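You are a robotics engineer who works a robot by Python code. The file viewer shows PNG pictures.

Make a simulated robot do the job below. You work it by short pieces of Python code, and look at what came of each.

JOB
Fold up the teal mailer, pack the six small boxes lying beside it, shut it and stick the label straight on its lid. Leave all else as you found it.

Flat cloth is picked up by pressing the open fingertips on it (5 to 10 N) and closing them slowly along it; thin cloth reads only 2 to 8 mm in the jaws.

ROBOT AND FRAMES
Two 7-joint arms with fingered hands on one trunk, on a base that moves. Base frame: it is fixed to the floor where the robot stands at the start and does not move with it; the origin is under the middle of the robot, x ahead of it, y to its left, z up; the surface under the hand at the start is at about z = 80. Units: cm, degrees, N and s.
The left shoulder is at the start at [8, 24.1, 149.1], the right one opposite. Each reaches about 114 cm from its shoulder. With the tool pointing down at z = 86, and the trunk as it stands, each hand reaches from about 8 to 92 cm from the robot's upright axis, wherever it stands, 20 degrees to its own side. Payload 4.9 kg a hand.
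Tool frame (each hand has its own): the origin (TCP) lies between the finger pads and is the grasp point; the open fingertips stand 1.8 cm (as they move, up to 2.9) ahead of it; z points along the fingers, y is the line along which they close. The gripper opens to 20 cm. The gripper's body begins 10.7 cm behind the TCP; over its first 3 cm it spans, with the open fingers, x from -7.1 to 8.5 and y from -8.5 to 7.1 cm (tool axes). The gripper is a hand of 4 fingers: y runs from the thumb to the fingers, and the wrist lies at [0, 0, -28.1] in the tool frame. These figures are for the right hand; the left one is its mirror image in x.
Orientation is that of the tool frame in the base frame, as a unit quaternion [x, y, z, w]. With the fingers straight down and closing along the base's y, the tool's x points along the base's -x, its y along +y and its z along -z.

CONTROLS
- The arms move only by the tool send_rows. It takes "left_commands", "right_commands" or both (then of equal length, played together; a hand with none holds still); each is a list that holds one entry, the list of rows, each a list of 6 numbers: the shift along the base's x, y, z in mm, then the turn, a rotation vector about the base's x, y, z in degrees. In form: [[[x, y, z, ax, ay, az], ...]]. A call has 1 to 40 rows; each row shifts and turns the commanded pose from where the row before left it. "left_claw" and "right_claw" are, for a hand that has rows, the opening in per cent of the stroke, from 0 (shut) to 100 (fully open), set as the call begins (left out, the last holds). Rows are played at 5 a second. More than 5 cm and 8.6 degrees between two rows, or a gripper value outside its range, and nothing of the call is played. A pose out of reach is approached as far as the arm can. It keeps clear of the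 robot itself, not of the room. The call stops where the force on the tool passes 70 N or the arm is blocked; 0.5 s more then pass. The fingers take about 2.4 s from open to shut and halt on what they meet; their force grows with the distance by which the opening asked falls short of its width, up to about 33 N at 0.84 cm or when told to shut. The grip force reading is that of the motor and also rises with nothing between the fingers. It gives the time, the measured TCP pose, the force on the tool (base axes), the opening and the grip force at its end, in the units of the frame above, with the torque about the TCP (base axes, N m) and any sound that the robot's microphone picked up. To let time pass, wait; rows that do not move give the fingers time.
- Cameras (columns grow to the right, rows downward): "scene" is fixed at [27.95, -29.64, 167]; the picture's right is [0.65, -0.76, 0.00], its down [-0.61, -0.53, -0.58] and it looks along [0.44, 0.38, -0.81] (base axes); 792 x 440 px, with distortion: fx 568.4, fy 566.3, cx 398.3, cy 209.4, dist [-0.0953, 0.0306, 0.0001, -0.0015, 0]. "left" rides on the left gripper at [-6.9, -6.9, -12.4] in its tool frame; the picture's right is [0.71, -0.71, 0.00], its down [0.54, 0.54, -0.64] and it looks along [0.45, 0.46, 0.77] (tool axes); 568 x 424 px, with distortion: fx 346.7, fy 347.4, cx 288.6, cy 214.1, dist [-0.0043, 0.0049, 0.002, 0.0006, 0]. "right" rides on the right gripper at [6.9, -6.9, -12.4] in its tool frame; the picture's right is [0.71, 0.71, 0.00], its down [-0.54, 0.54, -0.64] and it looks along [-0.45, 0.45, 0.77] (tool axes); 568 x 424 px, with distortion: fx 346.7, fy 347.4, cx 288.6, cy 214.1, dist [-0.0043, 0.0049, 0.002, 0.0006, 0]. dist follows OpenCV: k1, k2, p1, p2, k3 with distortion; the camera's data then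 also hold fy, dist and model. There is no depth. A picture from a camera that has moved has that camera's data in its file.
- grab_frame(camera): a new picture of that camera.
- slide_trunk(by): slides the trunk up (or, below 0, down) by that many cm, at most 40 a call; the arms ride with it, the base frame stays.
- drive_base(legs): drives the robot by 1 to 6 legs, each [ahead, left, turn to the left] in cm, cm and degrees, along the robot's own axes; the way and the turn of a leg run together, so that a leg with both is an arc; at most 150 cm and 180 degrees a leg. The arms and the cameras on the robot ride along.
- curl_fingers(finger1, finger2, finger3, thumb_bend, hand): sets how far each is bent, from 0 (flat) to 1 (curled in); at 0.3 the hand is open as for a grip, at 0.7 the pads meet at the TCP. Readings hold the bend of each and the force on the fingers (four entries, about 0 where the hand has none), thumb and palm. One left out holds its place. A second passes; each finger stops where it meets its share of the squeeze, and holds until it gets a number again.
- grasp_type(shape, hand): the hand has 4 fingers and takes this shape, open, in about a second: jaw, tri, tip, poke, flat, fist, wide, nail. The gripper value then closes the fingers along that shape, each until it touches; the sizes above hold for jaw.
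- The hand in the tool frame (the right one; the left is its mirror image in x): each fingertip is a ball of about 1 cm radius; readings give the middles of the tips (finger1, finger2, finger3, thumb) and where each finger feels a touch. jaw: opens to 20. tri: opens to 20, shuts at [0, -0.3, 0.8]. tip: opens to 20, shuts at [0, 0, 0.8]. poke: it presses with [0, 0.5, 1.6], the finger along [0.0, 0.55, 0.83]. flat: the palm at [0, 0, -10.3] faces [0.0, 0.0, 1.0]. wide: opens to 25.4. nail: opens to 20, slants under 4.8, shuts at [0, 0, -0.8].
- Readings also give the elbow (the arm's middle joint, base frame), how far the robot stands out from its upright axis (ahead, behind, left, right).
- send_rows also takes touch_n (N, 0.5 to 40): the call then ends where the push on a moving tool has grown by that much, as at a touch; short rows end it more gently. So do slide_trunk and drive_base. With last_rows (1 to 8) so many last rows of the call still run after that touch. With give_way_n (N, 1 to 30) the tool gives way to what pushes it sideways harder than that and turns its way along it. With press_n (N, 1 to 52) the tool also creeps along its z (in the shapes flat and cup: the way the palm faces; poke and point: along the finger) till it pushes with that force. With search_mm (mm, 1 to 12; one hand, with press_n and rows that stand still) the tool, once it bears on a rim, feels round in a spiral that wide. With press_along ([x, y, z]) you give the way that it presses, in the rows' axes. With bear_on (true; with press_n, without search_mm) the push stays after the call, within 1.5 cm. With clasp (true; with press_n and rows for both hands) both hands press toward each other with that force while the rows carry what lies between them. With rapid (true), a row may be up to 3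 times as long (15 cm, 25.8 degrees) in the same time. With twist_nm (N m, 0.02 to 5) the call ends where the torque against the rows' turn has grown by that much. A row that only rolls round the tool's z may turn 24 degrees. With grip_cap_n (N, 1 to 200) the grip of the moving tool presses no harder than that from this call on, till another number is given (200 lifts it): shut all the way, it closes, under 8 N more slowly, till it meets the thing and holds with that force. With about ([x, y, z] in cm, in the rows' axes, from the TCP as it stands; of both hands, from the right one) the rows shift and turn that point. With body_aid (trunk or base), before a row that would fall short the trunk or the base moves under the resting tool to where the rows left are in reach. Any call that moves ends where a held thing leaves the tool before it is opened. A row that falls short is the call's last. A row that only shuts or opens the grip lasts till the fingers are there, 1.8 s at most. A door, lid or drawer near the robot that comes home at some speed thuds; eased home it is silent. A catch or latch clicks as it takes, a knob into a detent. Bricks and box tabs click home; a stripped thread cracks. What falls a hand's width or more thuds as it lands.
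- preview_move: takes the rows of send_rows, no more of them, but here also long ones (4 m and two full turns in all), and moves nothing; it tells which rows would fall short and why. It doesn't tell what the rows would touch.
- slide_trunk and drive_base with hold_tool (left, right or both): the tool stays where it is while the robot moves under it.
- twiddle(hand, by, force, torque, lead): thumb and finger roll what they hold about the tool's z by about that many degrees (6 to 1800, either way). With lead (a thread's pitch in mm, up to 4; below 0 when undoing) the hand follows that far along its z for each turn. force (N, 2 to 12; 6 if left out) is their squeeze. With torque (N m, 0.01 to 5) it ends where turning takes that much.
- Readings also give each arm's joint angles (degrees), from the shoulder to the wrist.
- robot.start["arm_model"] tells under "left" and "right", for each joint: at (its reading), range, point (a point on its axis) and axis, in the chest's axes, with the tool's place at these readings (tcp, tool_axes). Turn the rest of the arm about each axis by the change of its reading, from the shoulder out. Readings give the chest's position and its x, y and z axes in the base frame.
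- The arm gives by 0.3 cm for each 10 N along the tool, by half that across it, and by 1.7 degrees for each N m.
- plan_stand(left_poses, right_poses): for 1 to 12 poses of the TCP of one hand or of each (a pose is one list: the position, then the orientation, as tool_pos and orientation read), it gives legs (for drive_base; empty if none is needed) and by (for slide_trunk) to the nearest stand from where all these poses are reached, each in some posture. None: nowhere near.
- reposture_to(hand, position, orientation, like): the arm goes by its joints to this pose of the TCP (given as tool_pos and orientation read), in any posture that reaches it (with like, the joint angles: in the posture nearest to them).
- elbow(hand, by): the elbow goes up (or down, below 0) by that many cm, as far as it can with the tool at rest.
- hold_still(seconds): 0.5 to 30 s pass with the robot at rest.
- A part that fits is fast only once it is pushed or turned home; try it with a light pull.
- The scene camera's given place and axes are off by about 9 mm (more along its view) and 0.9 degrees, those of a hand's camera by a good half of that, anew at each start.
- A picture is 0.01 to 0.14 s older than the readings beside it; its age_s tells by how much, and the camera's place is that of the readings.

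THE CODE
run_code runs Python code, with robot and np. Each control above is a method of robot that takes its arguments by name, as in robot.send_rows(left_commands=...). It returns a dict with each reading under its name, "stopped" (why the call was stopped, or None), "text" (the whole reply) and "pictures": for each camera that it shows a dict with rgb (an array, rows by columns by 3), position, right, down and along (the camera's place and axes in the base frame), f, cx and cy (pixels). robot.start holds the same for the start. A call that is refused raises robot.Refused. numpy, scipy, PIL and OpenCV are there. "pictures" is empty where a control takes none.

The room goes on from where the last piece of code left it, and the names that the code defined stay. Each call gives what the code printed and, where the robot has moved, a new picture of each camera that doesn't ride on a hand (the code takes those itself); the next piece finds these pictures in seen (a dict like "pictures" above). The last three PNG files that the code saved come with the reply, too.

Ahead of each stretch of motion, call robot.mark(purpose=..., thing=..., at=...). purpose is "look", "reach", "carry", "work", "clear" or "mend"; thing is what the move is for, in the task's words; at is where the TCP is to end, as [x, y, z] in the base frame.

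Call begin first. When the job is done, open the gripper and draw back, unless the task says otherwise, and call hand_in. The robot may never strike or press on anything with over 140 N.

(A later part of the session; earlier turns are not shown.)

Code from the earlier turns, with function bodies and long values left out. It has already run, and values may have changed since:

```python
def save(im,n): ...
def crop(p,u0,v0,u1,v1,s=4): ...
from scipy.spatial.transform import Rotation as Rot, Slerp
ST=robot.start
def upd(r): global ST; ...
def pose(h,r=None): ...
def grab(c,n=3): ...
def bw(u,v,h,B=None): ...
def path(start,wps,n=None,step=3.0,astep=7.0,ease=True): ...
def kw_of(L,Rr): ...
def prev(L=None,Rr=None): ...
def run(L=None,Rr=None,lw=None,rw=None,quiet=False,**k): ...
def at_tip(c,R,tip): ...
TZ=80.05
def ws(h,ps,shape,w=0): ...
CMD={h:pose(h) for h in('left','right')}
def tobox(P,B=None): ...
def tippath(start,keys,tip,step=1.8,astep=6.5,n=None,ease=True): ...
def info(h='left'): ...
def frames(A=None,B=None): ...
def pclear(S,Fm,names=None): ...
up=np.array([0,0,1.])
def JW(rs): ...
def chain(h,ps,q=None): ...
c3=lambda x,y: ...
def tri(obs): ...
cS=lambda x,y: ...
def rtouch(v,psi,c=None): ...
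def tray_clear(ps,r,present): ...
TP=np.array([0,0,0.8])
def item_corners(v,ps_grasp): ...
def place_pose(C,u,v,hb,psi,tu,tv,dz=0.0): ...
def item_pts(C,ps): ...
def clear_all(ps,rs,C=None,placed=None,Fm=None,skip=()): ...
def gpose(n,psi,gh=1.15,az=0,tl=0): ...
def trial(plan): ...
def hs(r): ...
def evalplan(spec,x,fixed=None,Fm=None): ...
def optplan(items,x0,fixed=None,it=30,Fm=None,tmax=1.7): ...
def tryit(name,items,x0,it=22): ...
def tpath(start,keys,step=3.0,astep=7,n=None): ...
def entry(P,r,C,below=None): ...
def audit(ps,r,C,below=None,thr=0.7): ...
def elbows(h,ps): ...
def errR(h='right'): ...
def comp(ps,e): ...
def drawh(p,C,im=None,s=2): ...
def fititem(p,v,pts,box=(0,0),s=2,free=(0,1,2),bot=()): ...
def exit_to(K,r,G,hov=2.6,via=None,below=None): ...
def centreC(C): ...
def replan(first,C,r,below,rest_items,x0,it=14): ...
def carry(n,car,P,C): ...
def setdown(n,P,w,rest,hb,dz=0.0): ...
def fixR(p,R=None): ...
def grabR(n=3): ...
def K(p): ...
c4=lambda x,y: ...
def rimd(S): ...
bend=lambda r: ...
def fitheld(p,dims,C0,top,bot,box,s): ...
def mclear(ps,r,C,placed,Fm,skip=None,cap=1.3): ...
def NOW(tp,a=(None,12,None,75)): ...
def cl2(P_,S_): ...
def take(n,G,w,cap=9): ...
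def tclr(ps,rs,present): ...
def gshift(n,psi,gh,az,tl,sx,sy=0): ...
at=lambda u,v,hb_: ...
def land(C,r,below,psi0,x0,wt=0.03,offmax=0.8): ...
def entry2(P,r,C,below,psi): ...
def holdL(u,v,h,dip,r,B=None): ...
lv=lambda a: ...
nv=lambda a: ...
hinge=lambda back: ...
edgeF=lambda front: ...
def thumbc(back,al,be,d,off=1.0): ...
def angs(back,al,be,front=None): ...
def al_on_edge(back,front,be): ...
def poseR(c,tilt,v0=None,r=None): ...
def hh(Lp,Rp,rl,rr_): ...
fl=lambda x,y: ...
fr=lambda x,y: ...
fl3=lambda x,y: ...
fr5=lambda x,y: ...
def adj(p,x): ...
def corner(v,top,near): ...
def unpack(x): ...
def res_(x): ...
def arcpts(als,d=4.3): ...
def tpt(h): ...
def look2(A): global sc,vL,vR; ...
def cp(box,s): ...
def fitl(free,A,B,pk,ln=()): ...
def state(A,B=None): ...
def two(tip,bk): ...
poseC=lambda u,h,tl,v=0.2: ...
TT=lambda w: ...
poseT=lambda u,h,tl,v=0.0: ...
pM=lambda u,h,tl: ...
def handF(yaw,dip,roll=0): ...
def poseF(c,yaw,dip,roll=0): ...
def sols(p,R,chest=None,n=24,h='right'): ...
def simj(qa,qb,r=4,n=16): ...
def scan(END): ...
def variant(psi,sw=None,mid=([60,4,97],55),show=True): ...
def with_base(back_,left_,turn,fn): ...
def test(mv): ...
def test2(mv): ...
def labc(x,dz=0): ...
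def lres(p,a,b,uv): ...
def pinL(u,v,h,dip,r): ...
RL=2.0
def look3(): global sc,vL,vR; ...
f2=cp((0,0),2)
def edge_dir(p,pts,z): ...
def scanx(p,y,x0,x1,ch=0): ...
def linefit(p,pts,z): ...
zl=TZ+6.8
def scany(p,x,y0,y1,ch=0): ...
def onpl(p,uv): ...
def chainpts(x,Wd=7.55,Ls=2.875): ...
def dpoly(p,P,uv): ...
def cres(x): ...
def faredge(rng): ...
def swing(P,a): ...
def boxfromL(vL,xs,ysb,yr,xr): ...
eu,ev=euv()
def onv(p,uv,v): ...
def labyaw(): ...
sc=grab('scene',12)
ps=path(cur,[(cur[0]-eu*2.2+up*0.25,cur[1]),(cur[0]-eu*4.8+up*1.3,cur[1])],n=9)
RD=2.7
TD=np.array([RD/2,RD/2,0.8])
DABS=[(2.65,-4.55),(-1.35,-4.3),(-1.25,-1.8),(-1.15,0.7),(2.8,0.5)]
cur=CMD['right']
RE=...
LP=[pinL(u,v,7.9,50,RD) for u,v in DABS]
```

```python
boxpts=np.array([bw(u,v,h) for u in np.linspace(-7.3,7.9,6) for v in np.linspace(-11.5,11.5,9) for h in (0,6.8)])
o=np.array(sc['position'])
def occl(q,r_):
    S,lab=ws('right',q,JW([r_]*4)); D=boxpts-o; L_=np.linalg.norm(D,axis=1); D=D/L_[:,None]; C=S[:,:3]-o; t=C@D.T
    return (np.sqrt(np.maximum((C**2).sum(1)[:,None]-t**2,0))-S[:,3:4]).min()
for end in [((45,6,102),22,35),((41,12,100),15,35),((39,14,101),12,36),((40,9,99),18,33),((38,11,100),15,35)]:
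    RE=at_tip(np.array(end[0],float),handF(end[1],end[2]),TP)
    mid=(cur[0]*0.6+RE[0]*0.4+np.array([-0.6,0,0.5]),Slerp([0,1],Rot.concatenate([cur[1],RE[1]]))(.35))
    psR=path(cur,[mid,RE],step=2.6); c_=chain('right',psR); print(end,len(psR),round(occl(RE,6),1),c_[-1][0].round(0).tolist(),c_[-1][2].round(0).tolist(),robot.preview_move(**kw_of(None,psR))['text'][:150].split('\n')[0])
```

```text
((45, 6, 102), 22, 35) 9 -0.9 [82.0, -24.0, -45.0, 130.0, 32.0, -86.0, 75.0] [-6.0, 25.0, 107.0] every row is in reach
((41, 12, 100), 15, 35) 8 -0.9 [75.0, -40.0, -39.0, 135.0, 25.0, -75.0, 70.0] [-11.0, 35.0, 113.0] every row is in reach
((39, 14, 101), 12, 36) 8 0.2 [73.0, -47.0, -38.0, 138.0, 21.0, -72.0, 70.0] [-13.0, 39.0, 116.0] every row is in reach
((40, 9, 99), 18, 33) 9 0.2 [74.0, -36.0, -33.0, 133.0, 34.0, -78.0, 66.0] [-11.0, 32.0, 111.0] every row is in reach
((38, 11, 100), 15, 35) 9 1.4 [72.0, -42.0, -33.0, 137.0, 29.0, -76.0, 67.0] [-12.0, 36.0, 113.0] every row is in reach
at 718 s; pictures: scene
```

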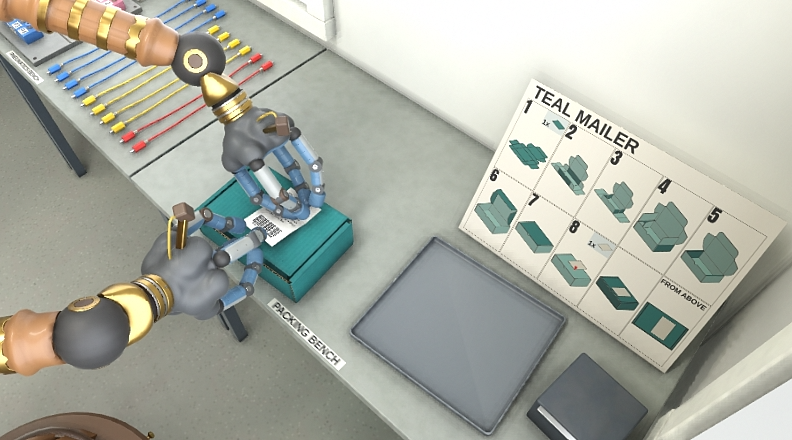

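```python
RE=at_tip(np.array((40,9,99.5),float),handF(18,33),TP)
mid=(cur[0]*0.6+RE[0]*0.4+np.array([-0.6,0,0.5]),Slerp([0,1],Rot.concatenate([cur[1],RE[1]]))(.35))
psR=path(cur,[mid,RE],step=2.6)
def hop(u,v,n=None,top=9.15,end=8.3):
    c=pose('left'); CMD['left']=c; a=tobox(c[0]+c[1].apply(TD))
    return tippath(c,[pinL(a[0]+(u-a[0])*.08,a[1]+(v-a[1])*.08,top-0.3,50,RD),pinL((a[0]+u)/2,(a[1]+v)/2,top,50,RD),pinL(u-(u-a[0])*.08,v-(v-a[1])*.08,top-0.3,50,RD),pinL(u,v,end,50,RD)],TD,step=1.3,astep=5,n=n)
def press():
    r=upd(robot.send_rows(left_commands=[[[0]*6]*4],press_n=14,press_along=[0,0,-1])); CMD['left']=pose('left'); info('left'); print('   touch',tpt('left'),ST.get('left_mean force'))
psL=hop(*DABS[0],n=len(psR)); print(len(psR),[tobox(p+R.apply(TD)).round(1).tolist() for p,R in psL])
robot.mark(purpose='work',thing='label (press it down on the lid)',at=[round(float(x),1) for x in psL[-1][0]])
r=run(psL,psR,lw=2*(RD-1),rw=10,quiet=True); info('left'); info('right')
press()
look3()
```

```text
9 [[4.2, -2.5, 8.0], [4.2, -2.6, 8.5], [4.1, -2.7, 8.9], [3.8, -3.1, 9.1], [3.4, -3.5, 9.1], [3.1, -4.0, 9.1], [2.8, -4.4, 8.9], [2.7, -4.5, 8.5], [2.6, -4.6, 8.3]]
721.2 stop None w 3.36 F [-0.9, 0.1, 5.6] ff [0.0, 2.1, 3.2, 0.0, 0.1, 0.1] tips [[4.34, -7.31, 10.34], [4.25, -4.37, 8.06], [0.54, -4.5, 8.09], [0.52, -7.26, 10.4]] | other [-0.6, -0.8, -0.5] [0.0, 0.0, 0.0, 0.0, 0.0, 0.1]
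721.2 stop None w 9.97 F [-0.6, -0.8, -0.5] ff [0.0, 0.0, 0.0, 0.0, 0.0, 0.1] tips [[-14.89, -16.62, 23.22], [-19.4, -17.56, 16.06], [-21.29, -9.35, 16.05], [-16.8, -8.45, 23.13]] | other [-0.9, 0.1, 5.6] [0.0, 2.1, 3.2, 0.0, 0.1, 0.1]
722.5 stop None w 3.31 F [-1.3, 3.6, 14.0] ff [0.0, 5.7, 7.8, 0.0, 0.0, 0.0] tips [[4.47, -7.23, 10.1], [4.43, -4.46, 7.85], [0.72, -4.5, 7.81], [0.65, -7.2, 10.16]] | other [0.6, -0.2, -0.7] [0.0, 0.0, 0.0, 0.0, 0.0, 0.0]
   touch [None, [4.55, -4.14, 6.79], [0.59, -4.18, 6.75], None] [-1.2, 1.58, 11.09]
at 723 s; pictures: scene, a.png, b.png, c.png
```

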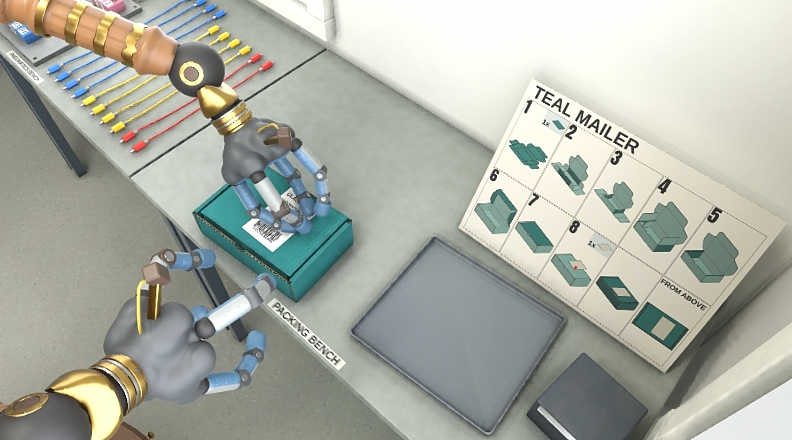

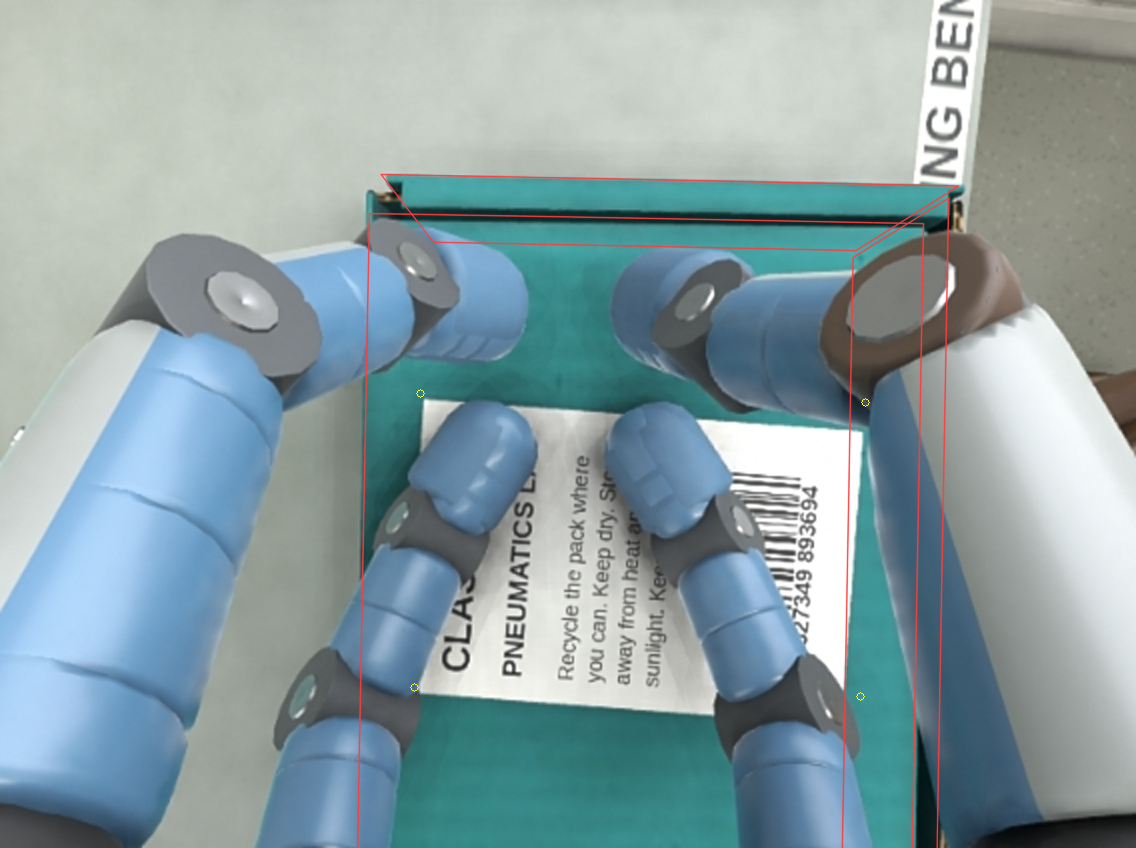

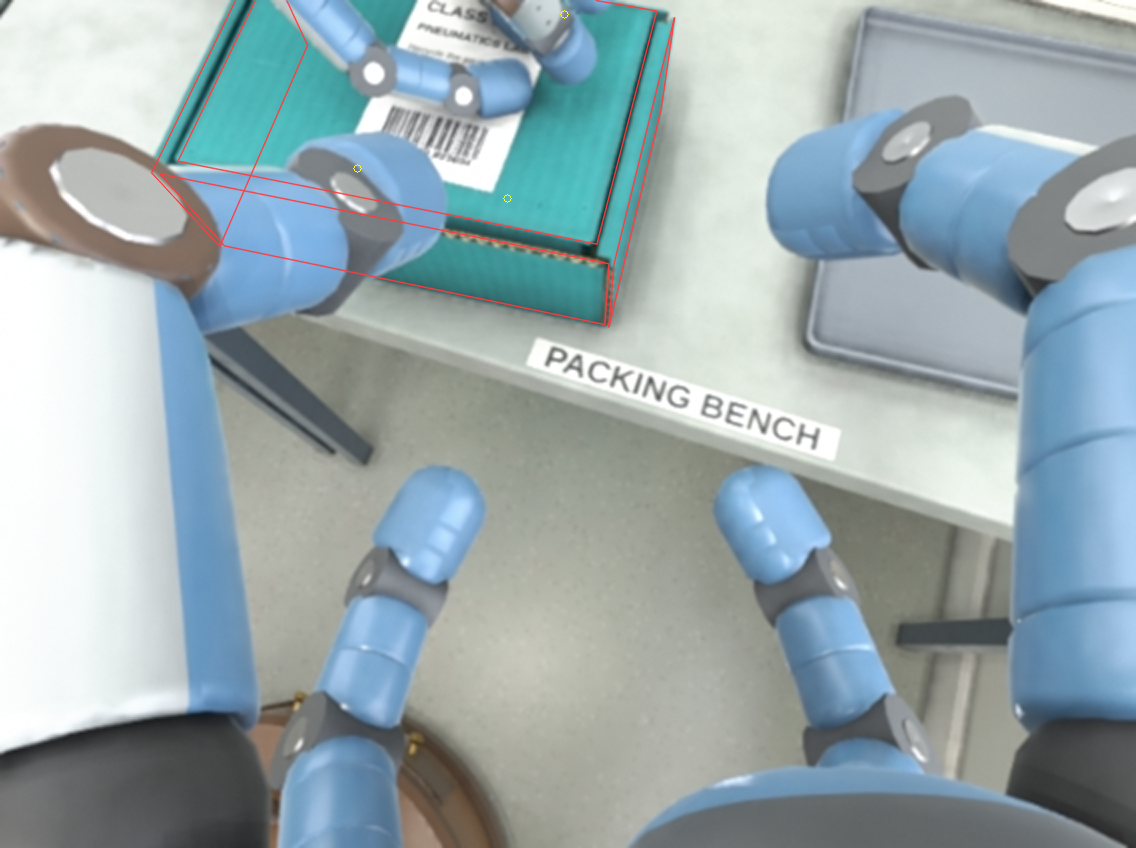

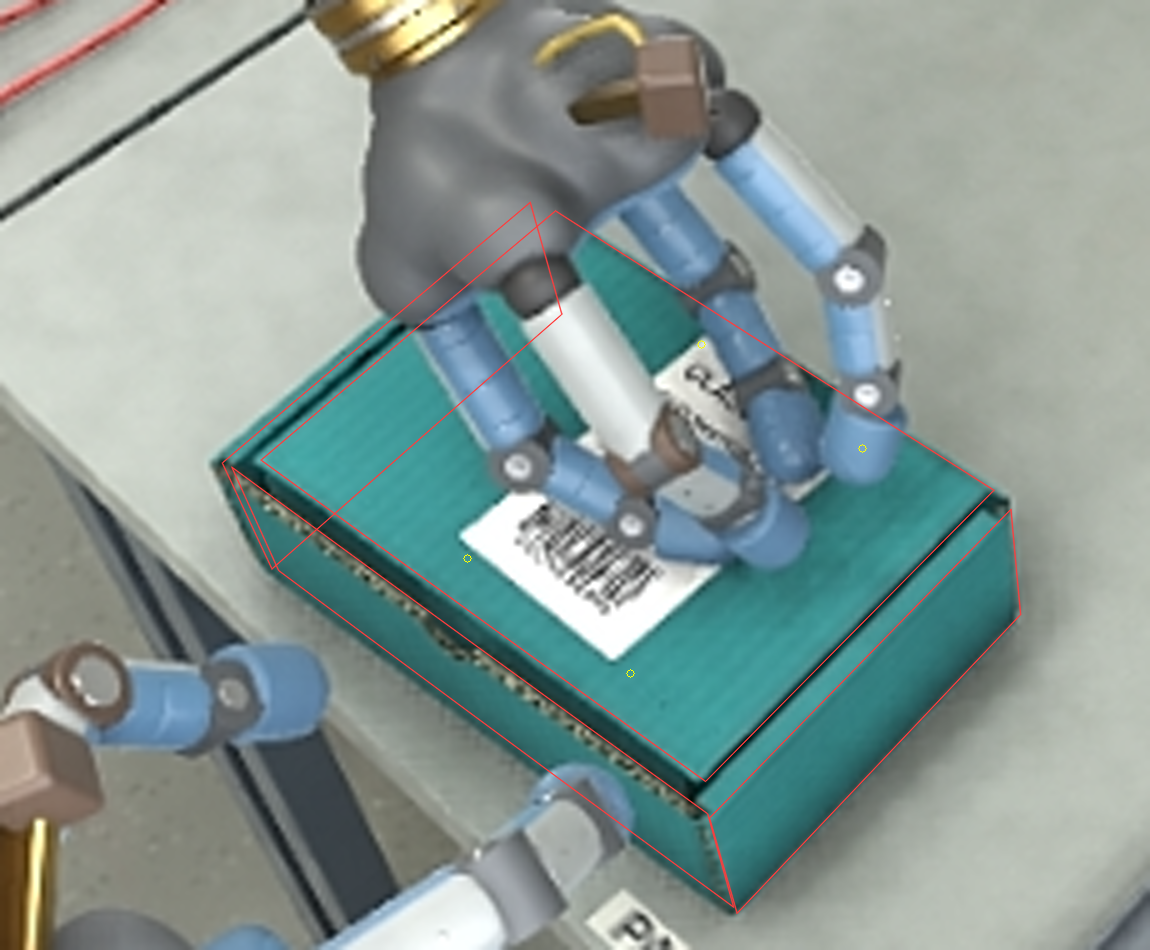

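```python
for u,v in [(-1.45,-4.25),(-1.35,-1.75)]:
    psL=hop(u,v,top=8.95,end=8.35)
    robot.mark(purpose='work',thing='label (press it down on the lid)',at=[round(float(x),1) for x in psL[-1][0]])
    r=run(psL,None,quiet=True); info('left')
    if r['stopped']: break
    press()
look3()
```

```text
724.1 stop None w 3.36 F [0.4, 0.5, 3.9] ff [0.0, 0.7, 2.5, 0.0, 0.0, 0.1] tips [[0.41, -7.4, 10.38], [0.32, -4.5, 7.96], [-3.28, -4.56, 8.03], [-3.41, -7.33, 10.43]] | other [-1.2, 0.1, 0.1] [0.0, 0.0, 0.0, 0.1, 0.1, 0.0]
725.4 stop None w 3.38 F [0.3, 2.0, 12.3] ff [0.0, 6.1, 6.3, 0.0, 0.0, 0.0] tips [[0.4, -7.13, 9.95], [0.27, -4.33, 7.89], [-3.37, -4.33, 7.83], [-3.41, -7.06, 10.0]] | other [1.2, 0.8, 1.1] [0.1, 0.0, 0.0, 0.0, 0.0, 0.1]
   touch [None, [0.37, -4.07, 6.71], [-3.52, -4.13, 6.72], None] [0.13, 2.2, 9.04]
726.9 stop None w 3.4 F [-0.4, 0.1, 2.6] ff [0.0, 0.0, 2.2, 0.0, 0.0, 0.0] tips [[0.62, -4.88, 10.41], [0.6, -2.01, 7.98], [-3.34, -1.94, 8.01], [-3.2, -4.81, 10.46]] | other [0.0, -0.4, 0.4] [0.0, 0.0, 0.0, 0.1, 0.0, 0.0]
728.2 stop None w 3.37 F [-1.3, 2.7, 12.5] ff [0.0, 4.7, 7.6, 0.0, 0.0, 0.0] tips [[0.64, -4.79, 9.93], [0.53, -1.99, 7.82], [-3.1, -2.04, 7.76], [-3.18, -4.72, 9.98]] | other [-0.2, -0.2, 0.4] [0.0, 0.0, 0.0, 0.0, 0.1, 0.0]
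   touch [None, [0.52, -1.7, 6.72], [-3.17, -1.79, 6.8], None] [-1.34, 1.99, 8.56]
at 728 s; pictures: scene, a.png, b.png, c.png
```

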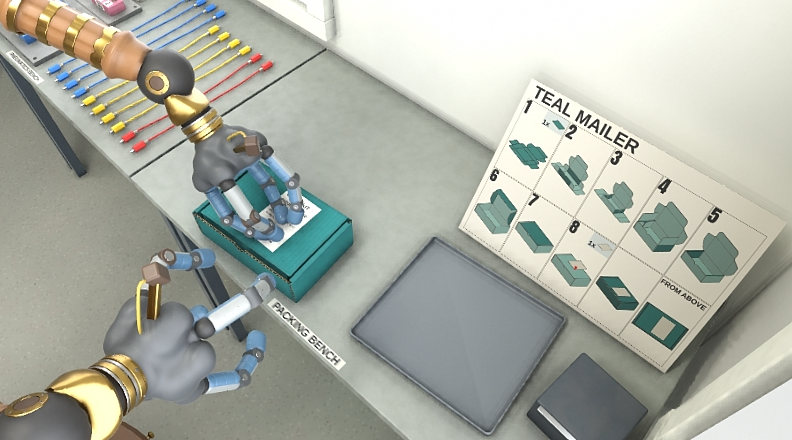

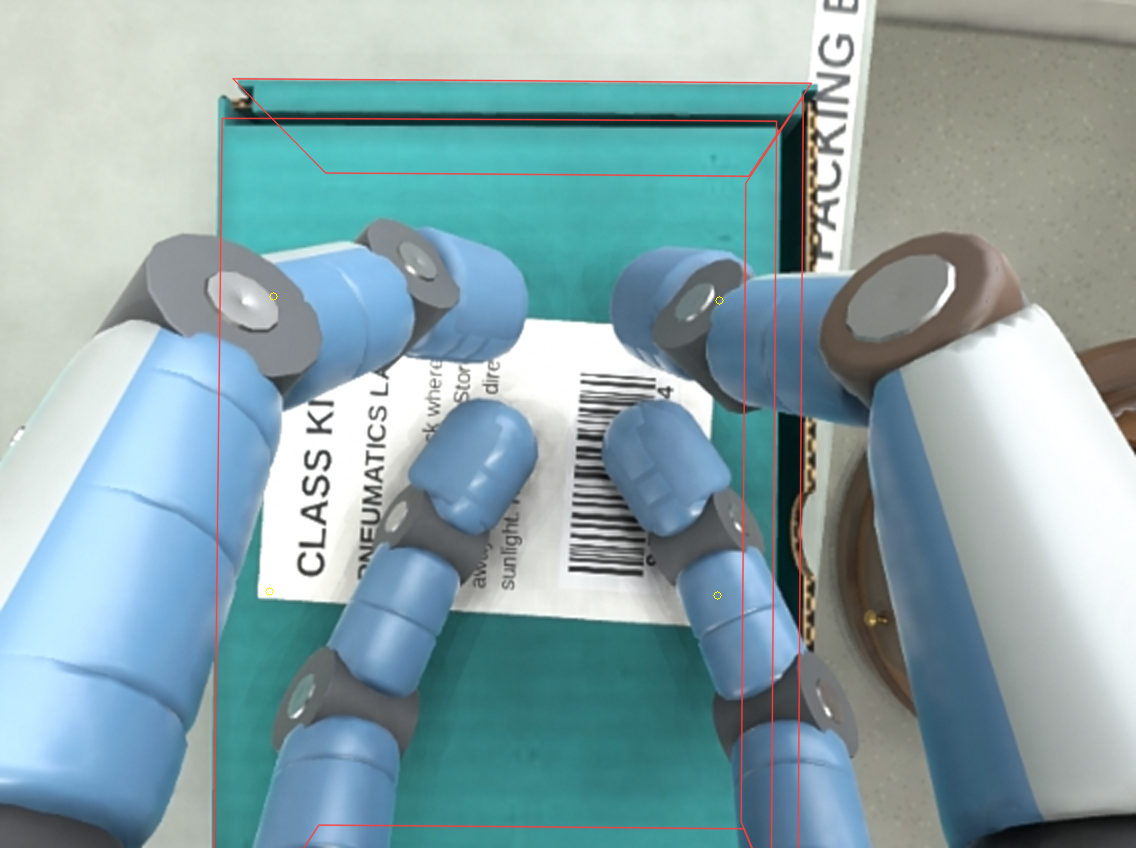

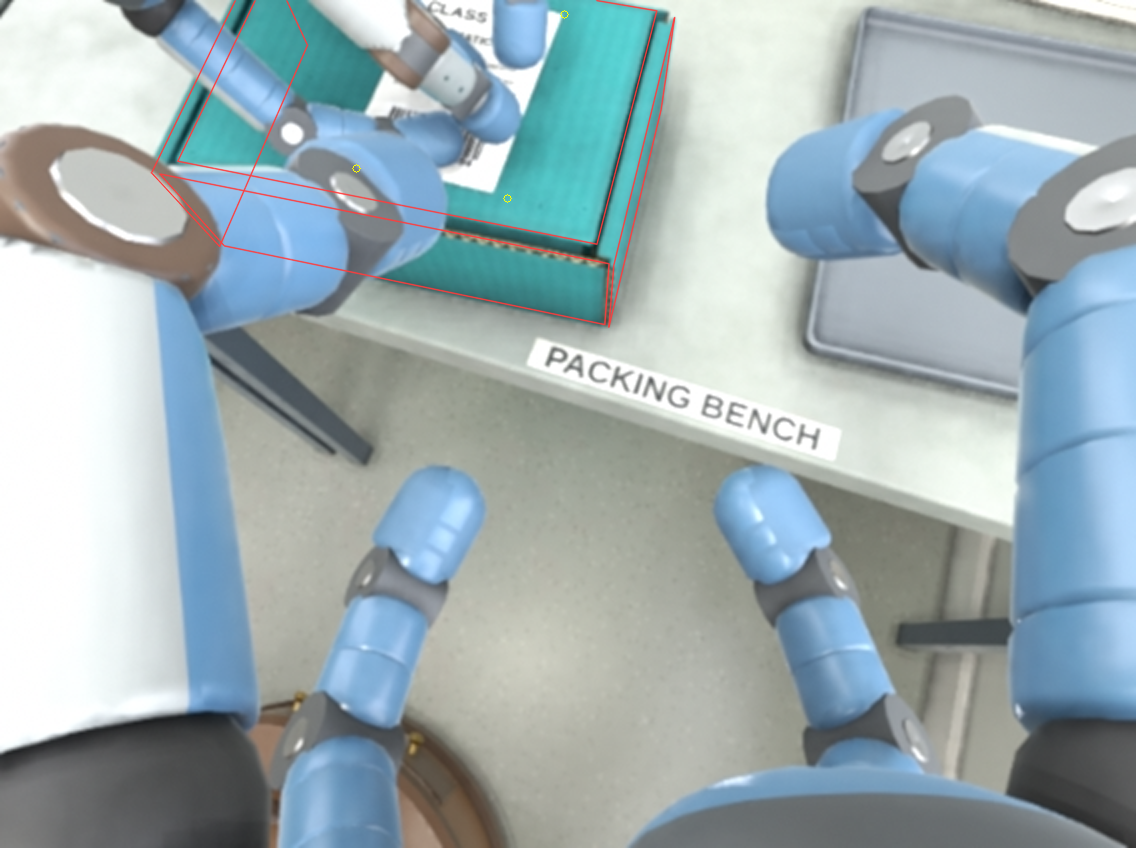

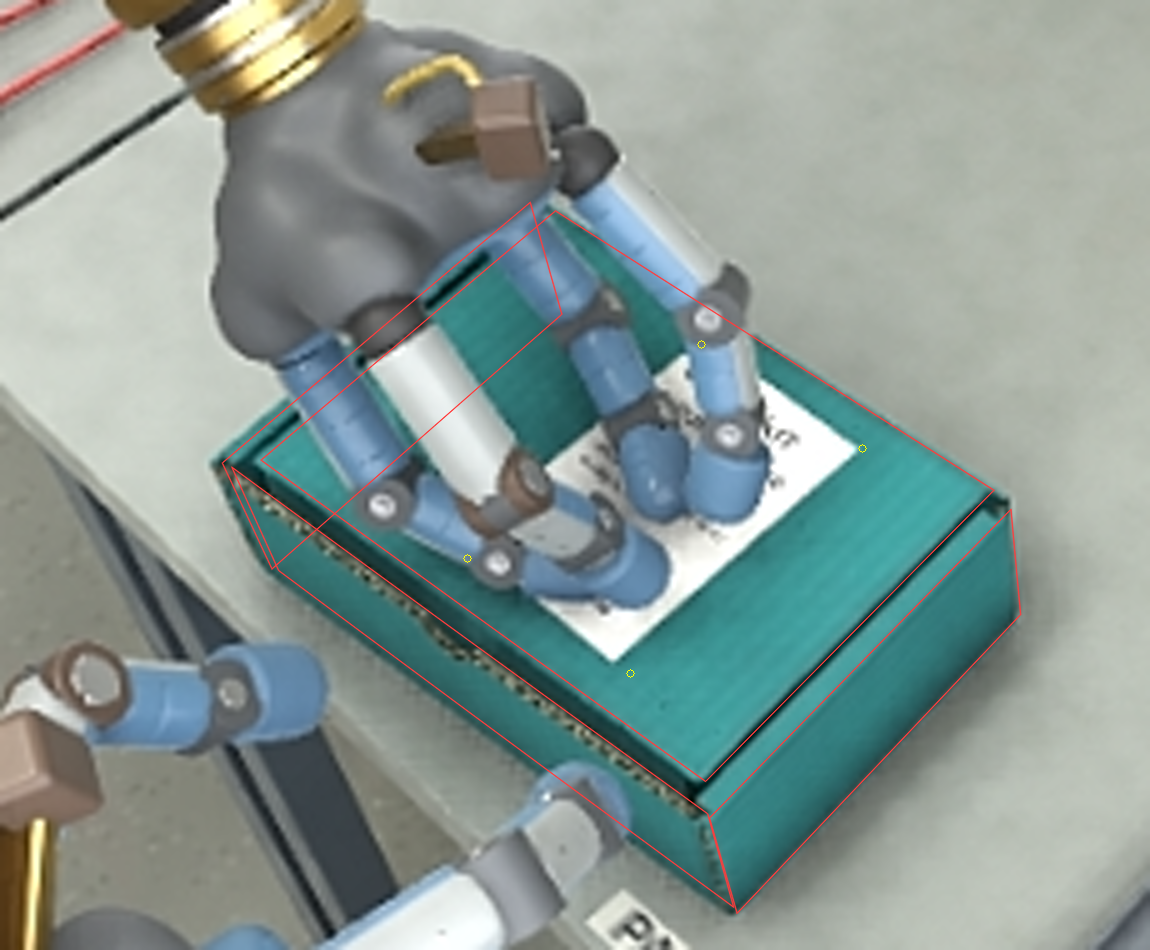

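```python
for u,v in [(-1.25,0.85),(2.9,0.6)]:
    psL=hop(u,v,top=8.95,end=8.35)
    robot.mark(purpose='work',thing='label (press it down on the lid)',at=[round(float(x),1) for x in psL[-1][0]])
    r=run(psL,None,quiet=True); info('left')
    if r['stopped']: break
    press()
look3()
```

```text
729.7 stop None w 3.36 F [-0.8, -0.1, 0.8] ff [0.0, 0.0, 1.3, 0.0, 0.0, 0.0] tips [[0.58, -2.26, 10.39], [0.62, 0.67, 8.07], [-3.35, 0.6, 7.92], [-3.24, -2.19, 10.45]] | other [-0.1, 0.1, 0.4] [0.0, 0.1, 0.0, 0.0, 0.0, 0.1]
731.0 stop None w 3.34 F [-1.4, 3.5, 12.7] ff [0.0, 5.1, 7.9, 0.1, 0.1, 0.0] tips [[0.63, -2.08, 10.06], [0.61, 0.72, 8.0], [-3.05, 0.6, 7.89], [-3.19, -2.0, 10.12]] | other [0.4, -0.7, 0.6] [0.1, 0.0, 0.1, 0.0, 0.0, 0.1]
   touch [None, [0.64, 0.89, 6.82], [-3.24, 0.97, 6.86], None] [-0.86, 2.08, 8.5]
732.6 stop None w 3.39 F [-0.1, 0.4, 2.5] ff [0.0, 0.4, 2.3, 0.0, 0.0, 0.1] tips [[4.83, -2.44, 10.33], [4.79, 0.48, 7.93], [1.0, 0.39, 7.99], [1.01, -2.39, 10.37]] | other [-0.3, -0.6, 0.5] [0.0, 0.0, 0.0, 0.0, 0.1, 0.0]
733.9 stop None w 3.29 F [-1.2, 1.6, 12.0] ff [0.0, 5.8, 6.7, 0.1, 0.0, 0.1] tips [[4.94, -2.33, 10.05], [4.8, 0.42, 7.94], [1.18, 0.38, 7.91], [1.12, -2.31, 10.08]] | other [-0.6, 0.3, 0.4] [0.1, 0.0, 0.1, 0.0, 0.1, 0.1]
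   touch [None, [4.89, 0.71, 6.8], [1.12, 0.59, 6.87], None] [-1.49, 1.74, 9.56]
at 734 s; pictures: scene, a.png, b.png, c.png
```

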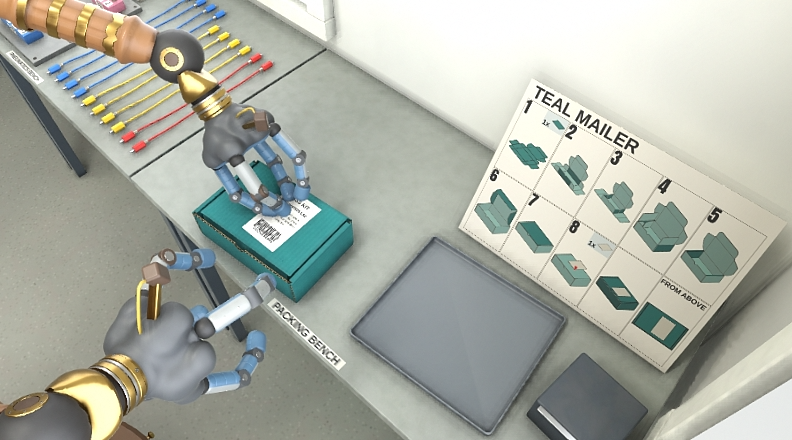

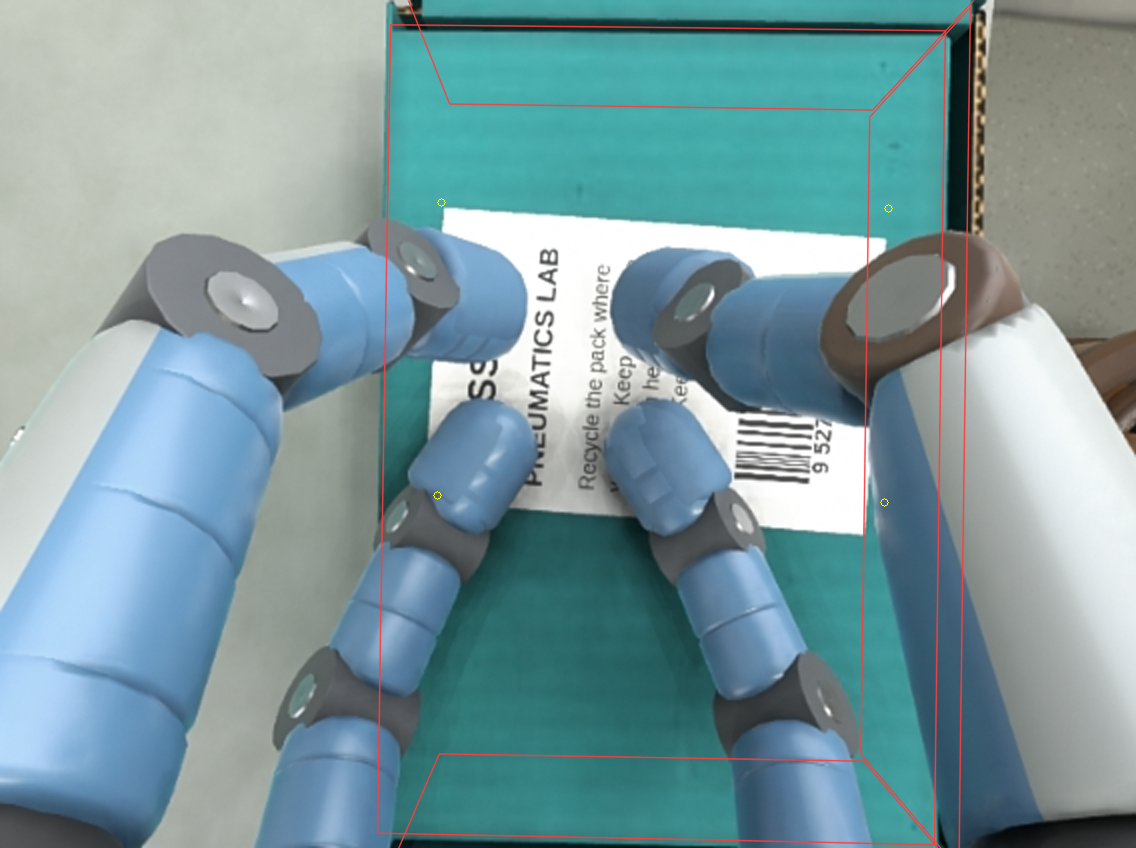

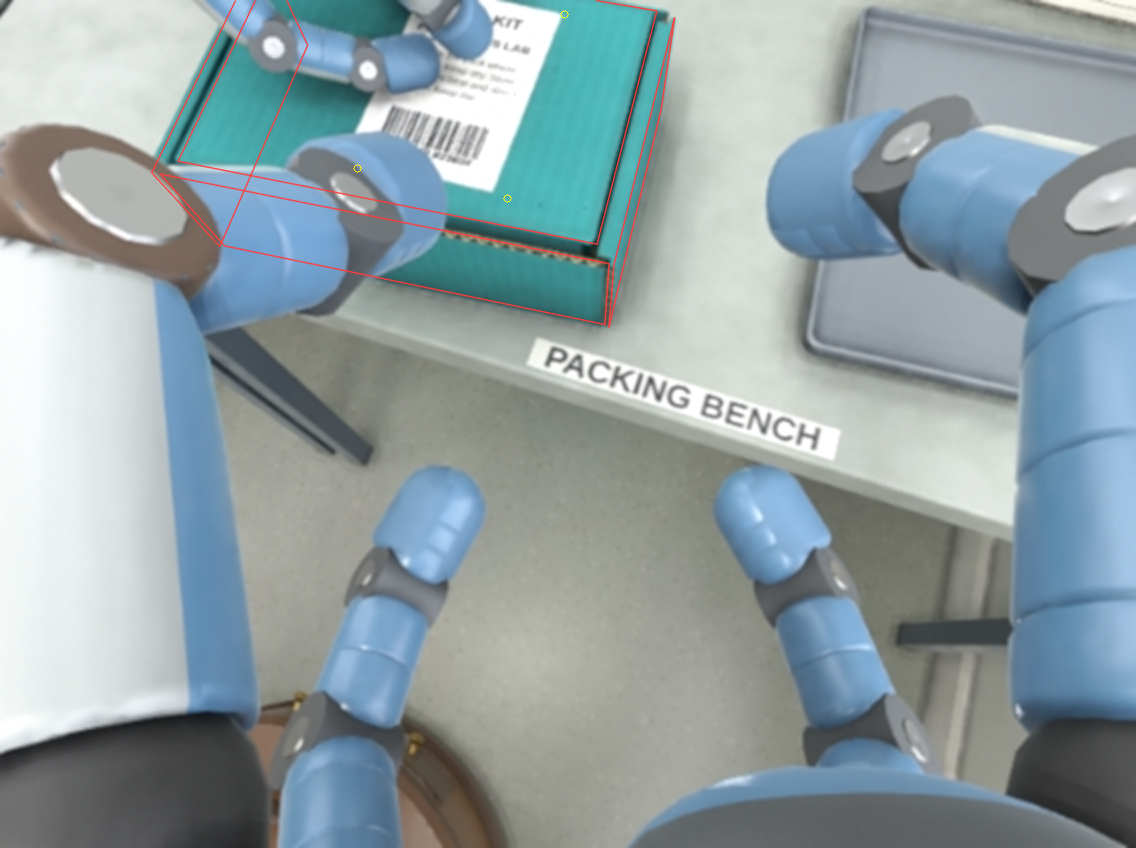

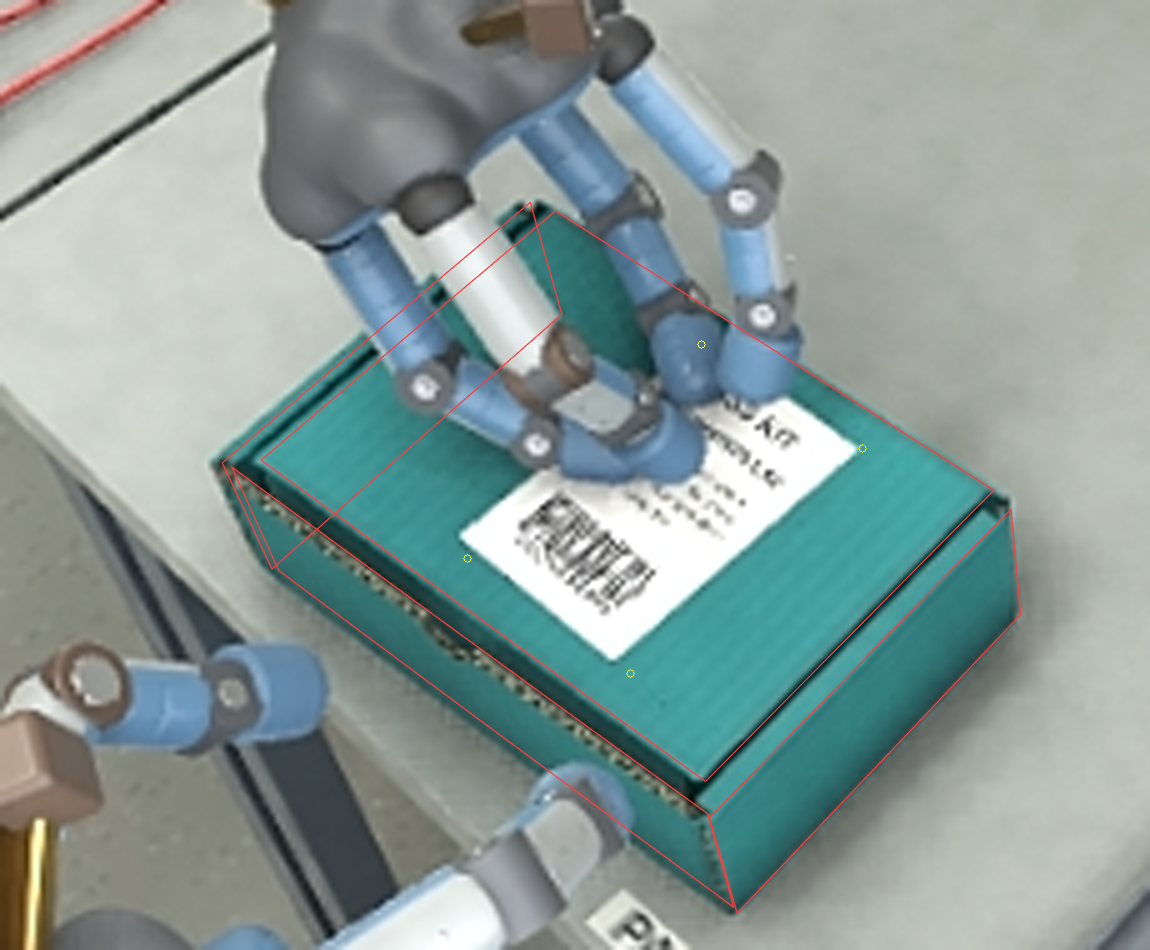

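```python
c=pose('left'); CMD['left']=c; a=tobox(c[0]+c[1].apply(TD))
psL=tippath(c,[pinL(a[0]-0.1,a[1]+0.5,11.0,50,RD),pinL(1.2,5.0,18,50,RD),pinL(-1.0,11,25,50,RD)],TD,step=2.8,astep=6)
pv=prev(psL,None); print(len(psL),hh(psL[-1],pose('right'),6,6))
robot.mark(purpose='clear',thing='teal mailer',at=[round(float(x),1) for x in psL[-1][0]])
r=run(psL,None,lw=10,quiet=True); info('left'); info('right')
vL=grab('left',6); vR=grabR(5); sc=grab('scene',12)
save(crop(vL,0,0,568,424,2),'a.png'); save(crop(vR,40,0,400,200,3),'b.png'); save(crop(sc,170,135,380,320,5),'c.png')
```

```text
every row is in reach
left fingertips at the last pose, as now bent (base frame): [[57.1, 31.4, 107.0], [56.7, 34.1, 104.8], [53.1, 33.8, 104.8], [53.3, 31.2, 106.9]]
10 (np.float64(17.4), 'f4.2', 'f4.2')
736.3 stop None w 10.02 F [0.0, -0.7, 0.2] ff [0.0, 0.0, 0.0, 0.0, 0.1, 0.0] tips [[3.18, 6.19, 28.42], [3.21, 12.72, 22.9], [-5.37, 12.73, 22.86], [-5.29, 6.23, 28.37]] | other [-0.2, -0.7, -0.1] [0.0, 0.0, 0.0, 0.0, 0.0, 0.0]
736.3 stop None w 9.97 F [-0.2, -0.7, -0.1] ff [0.0, 0.0, 0.0, 0.0, 0.0, 0.0] tips [[-14.79, -16.64, 23.24], [-19.3, -17.58, 16.07], [-21.2, -9.38, 16.07], [-16.72, -8.48, 23.16]] | other [0.0, -0.7, 0.2] [0.0, 0.0, 0.0, 0.0, 0.1, 0.0]
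at 736 s; pictures: scene, a.png, b.png, c.png
```

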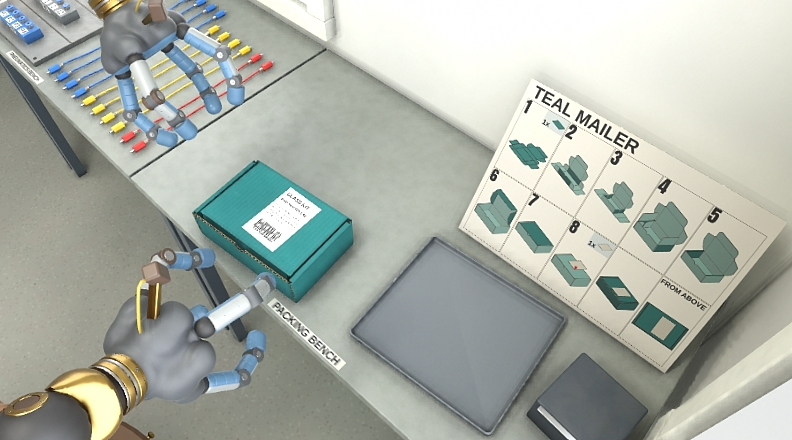

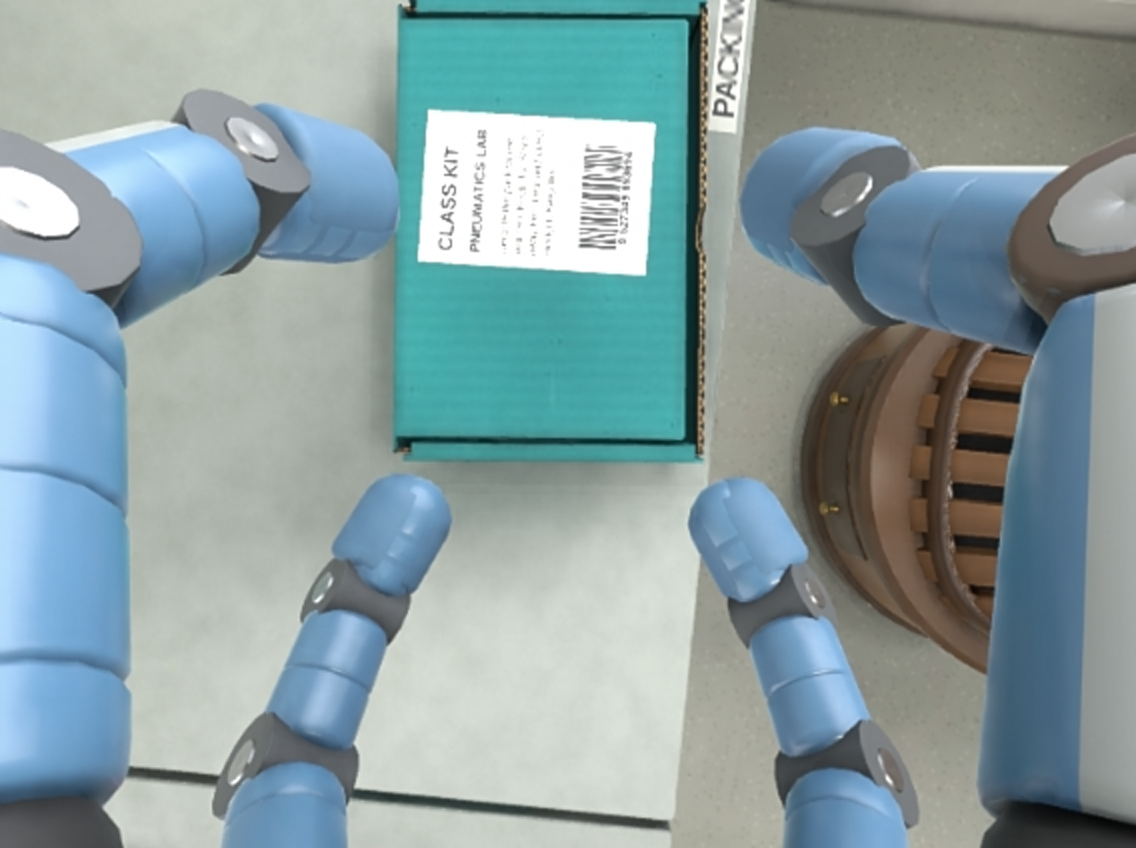

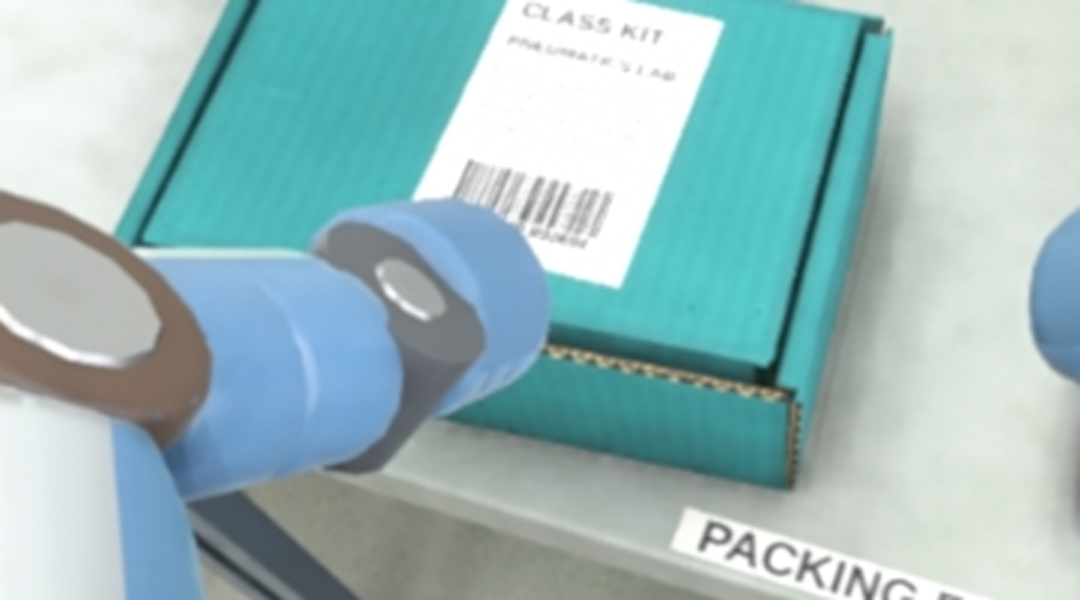

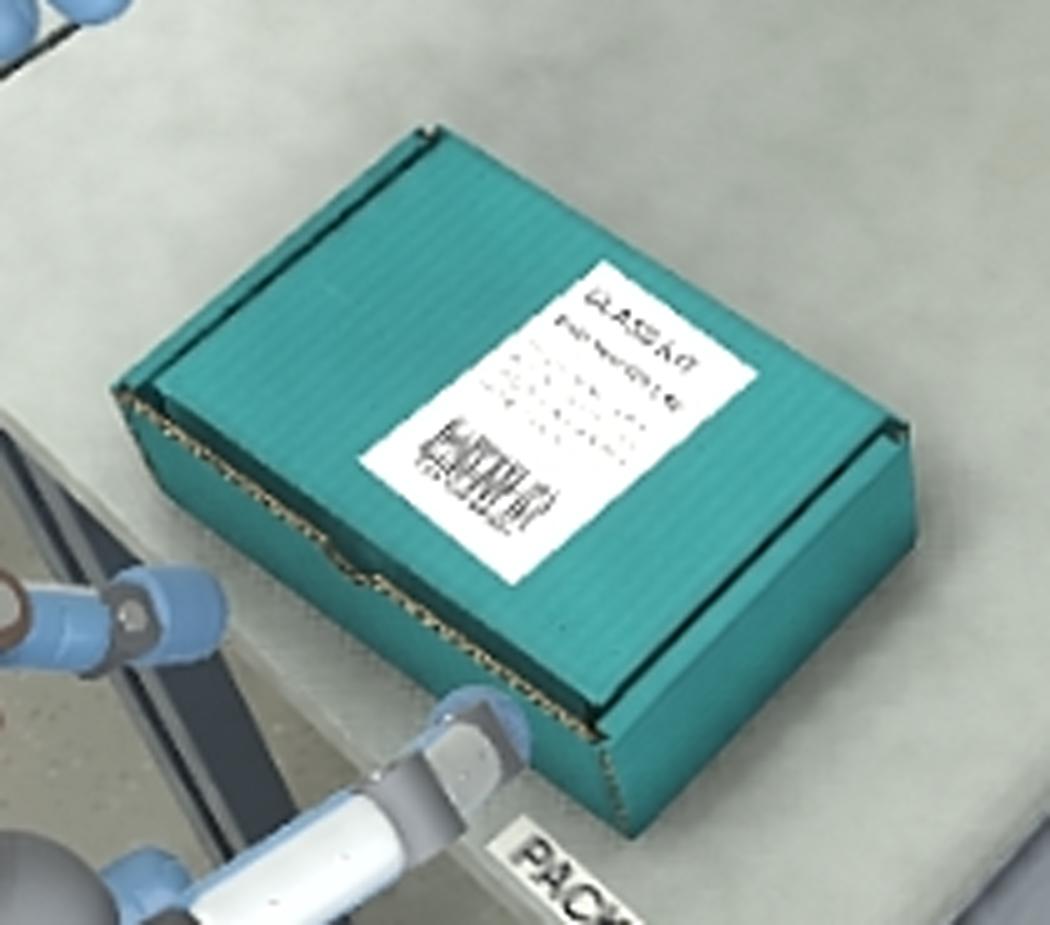

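```python
print('far',linefit(vL,[scanx(vL,y,204,220) for y in range(60,127,4)],zl),'near',linefit(vL,[scanx(vL,y,317,333) for y in range(66,133,4)],zl))
print('right',linefit(vL,[scany(vL,x,51,66) for x in range(220,322,5)],zl),'left',linefit(vL,[scany(vL,x,127,142) for x in range(215,318,5)],zl))
print('box back',linefit(vL,[scanx(vL,y,192,203) for y in list(range(10,66,4))+list(range(135,218,4))],zl),'box left',linefit(vL,[scany(vL,x,227,236) for x in range(212,340,6)],zl))
cs=cp((170,135),5)
for nm,a,b in [('far-left',(418,261),(604,260)),('far-right',(428,110),(759,372)),('near-right',(655,122),(513,585)),('near-left',(645,276),(359,460))]:
    X,e=tri([(vL,f2(*a)),(sc,cs(*b))]); print(nm,tobox(X).round(2),e)
s0=robot.start['pictures']['scene']['rgb']
save(np.vstack([s0,sc['rgb']]).astype(np.uint8),'a.png')
```

```text
far (array([ 6.42, -2.06,  6.8 ]), np.float64(-3.17), np.float64(0.013)) near (array([-5.06, -1.55,  6.8 ]), np.float64(-3.33), np.float64(0.013))
right (array([ 0.5 , -5.59,  6.8 ]), np.float64(-2.89), np.float64(0.013)) left (array([0.94, 2.12, 6.8 ]), np.float64(-3.2), np.float64(0.012))
box back (array([7.78, 0.69, 6.8 ]), np.float64(-0.05), np.float64(0.016)) box left (array([-0.14, 11.8 ,  6.8 ]), np.float64(0.21), np.float64(0.007))
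far-left [6.59 1.83 6.98] [[-0.4, -0.1], [-0.2, 0.1]]
far-right [ 6.19 -5.79  6.92] [[-0.5, -0.2], [-0.3, 0.2]]
near-right [-5.23 -5.19  7.09] [[-0.1, -0.0], [-0.1, 0.0]]
near-left [-4.77  2.5   7.01] [[-0.3, -0.1], [-0.2, 0.0]]
at 736 s; pictures: a.png
```

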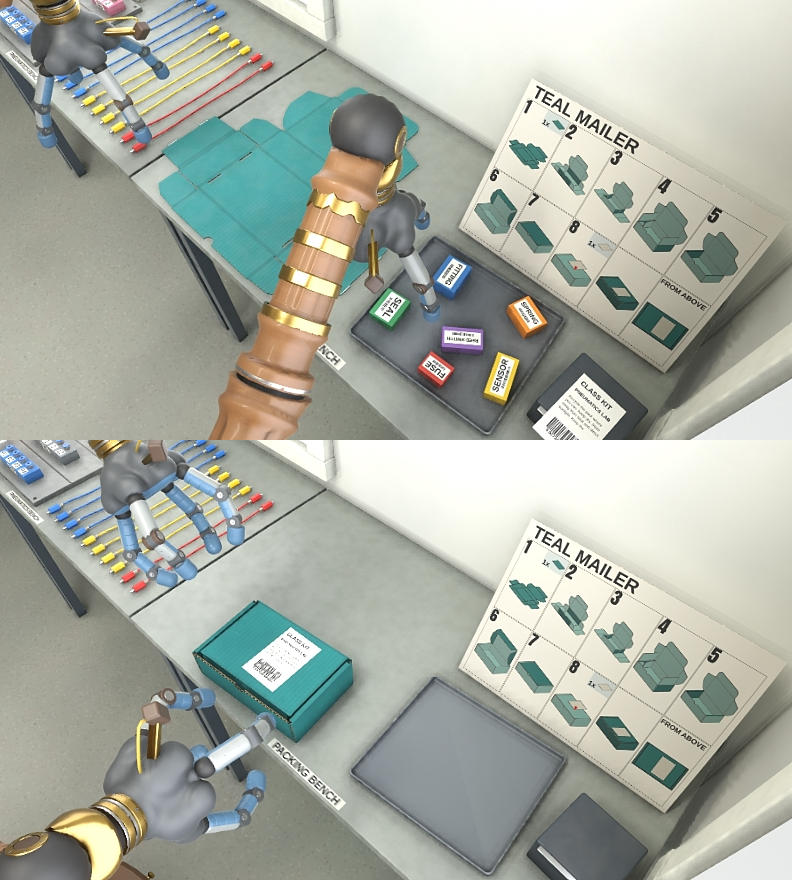

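Request:
hand_in()

```text
Handed in.
```

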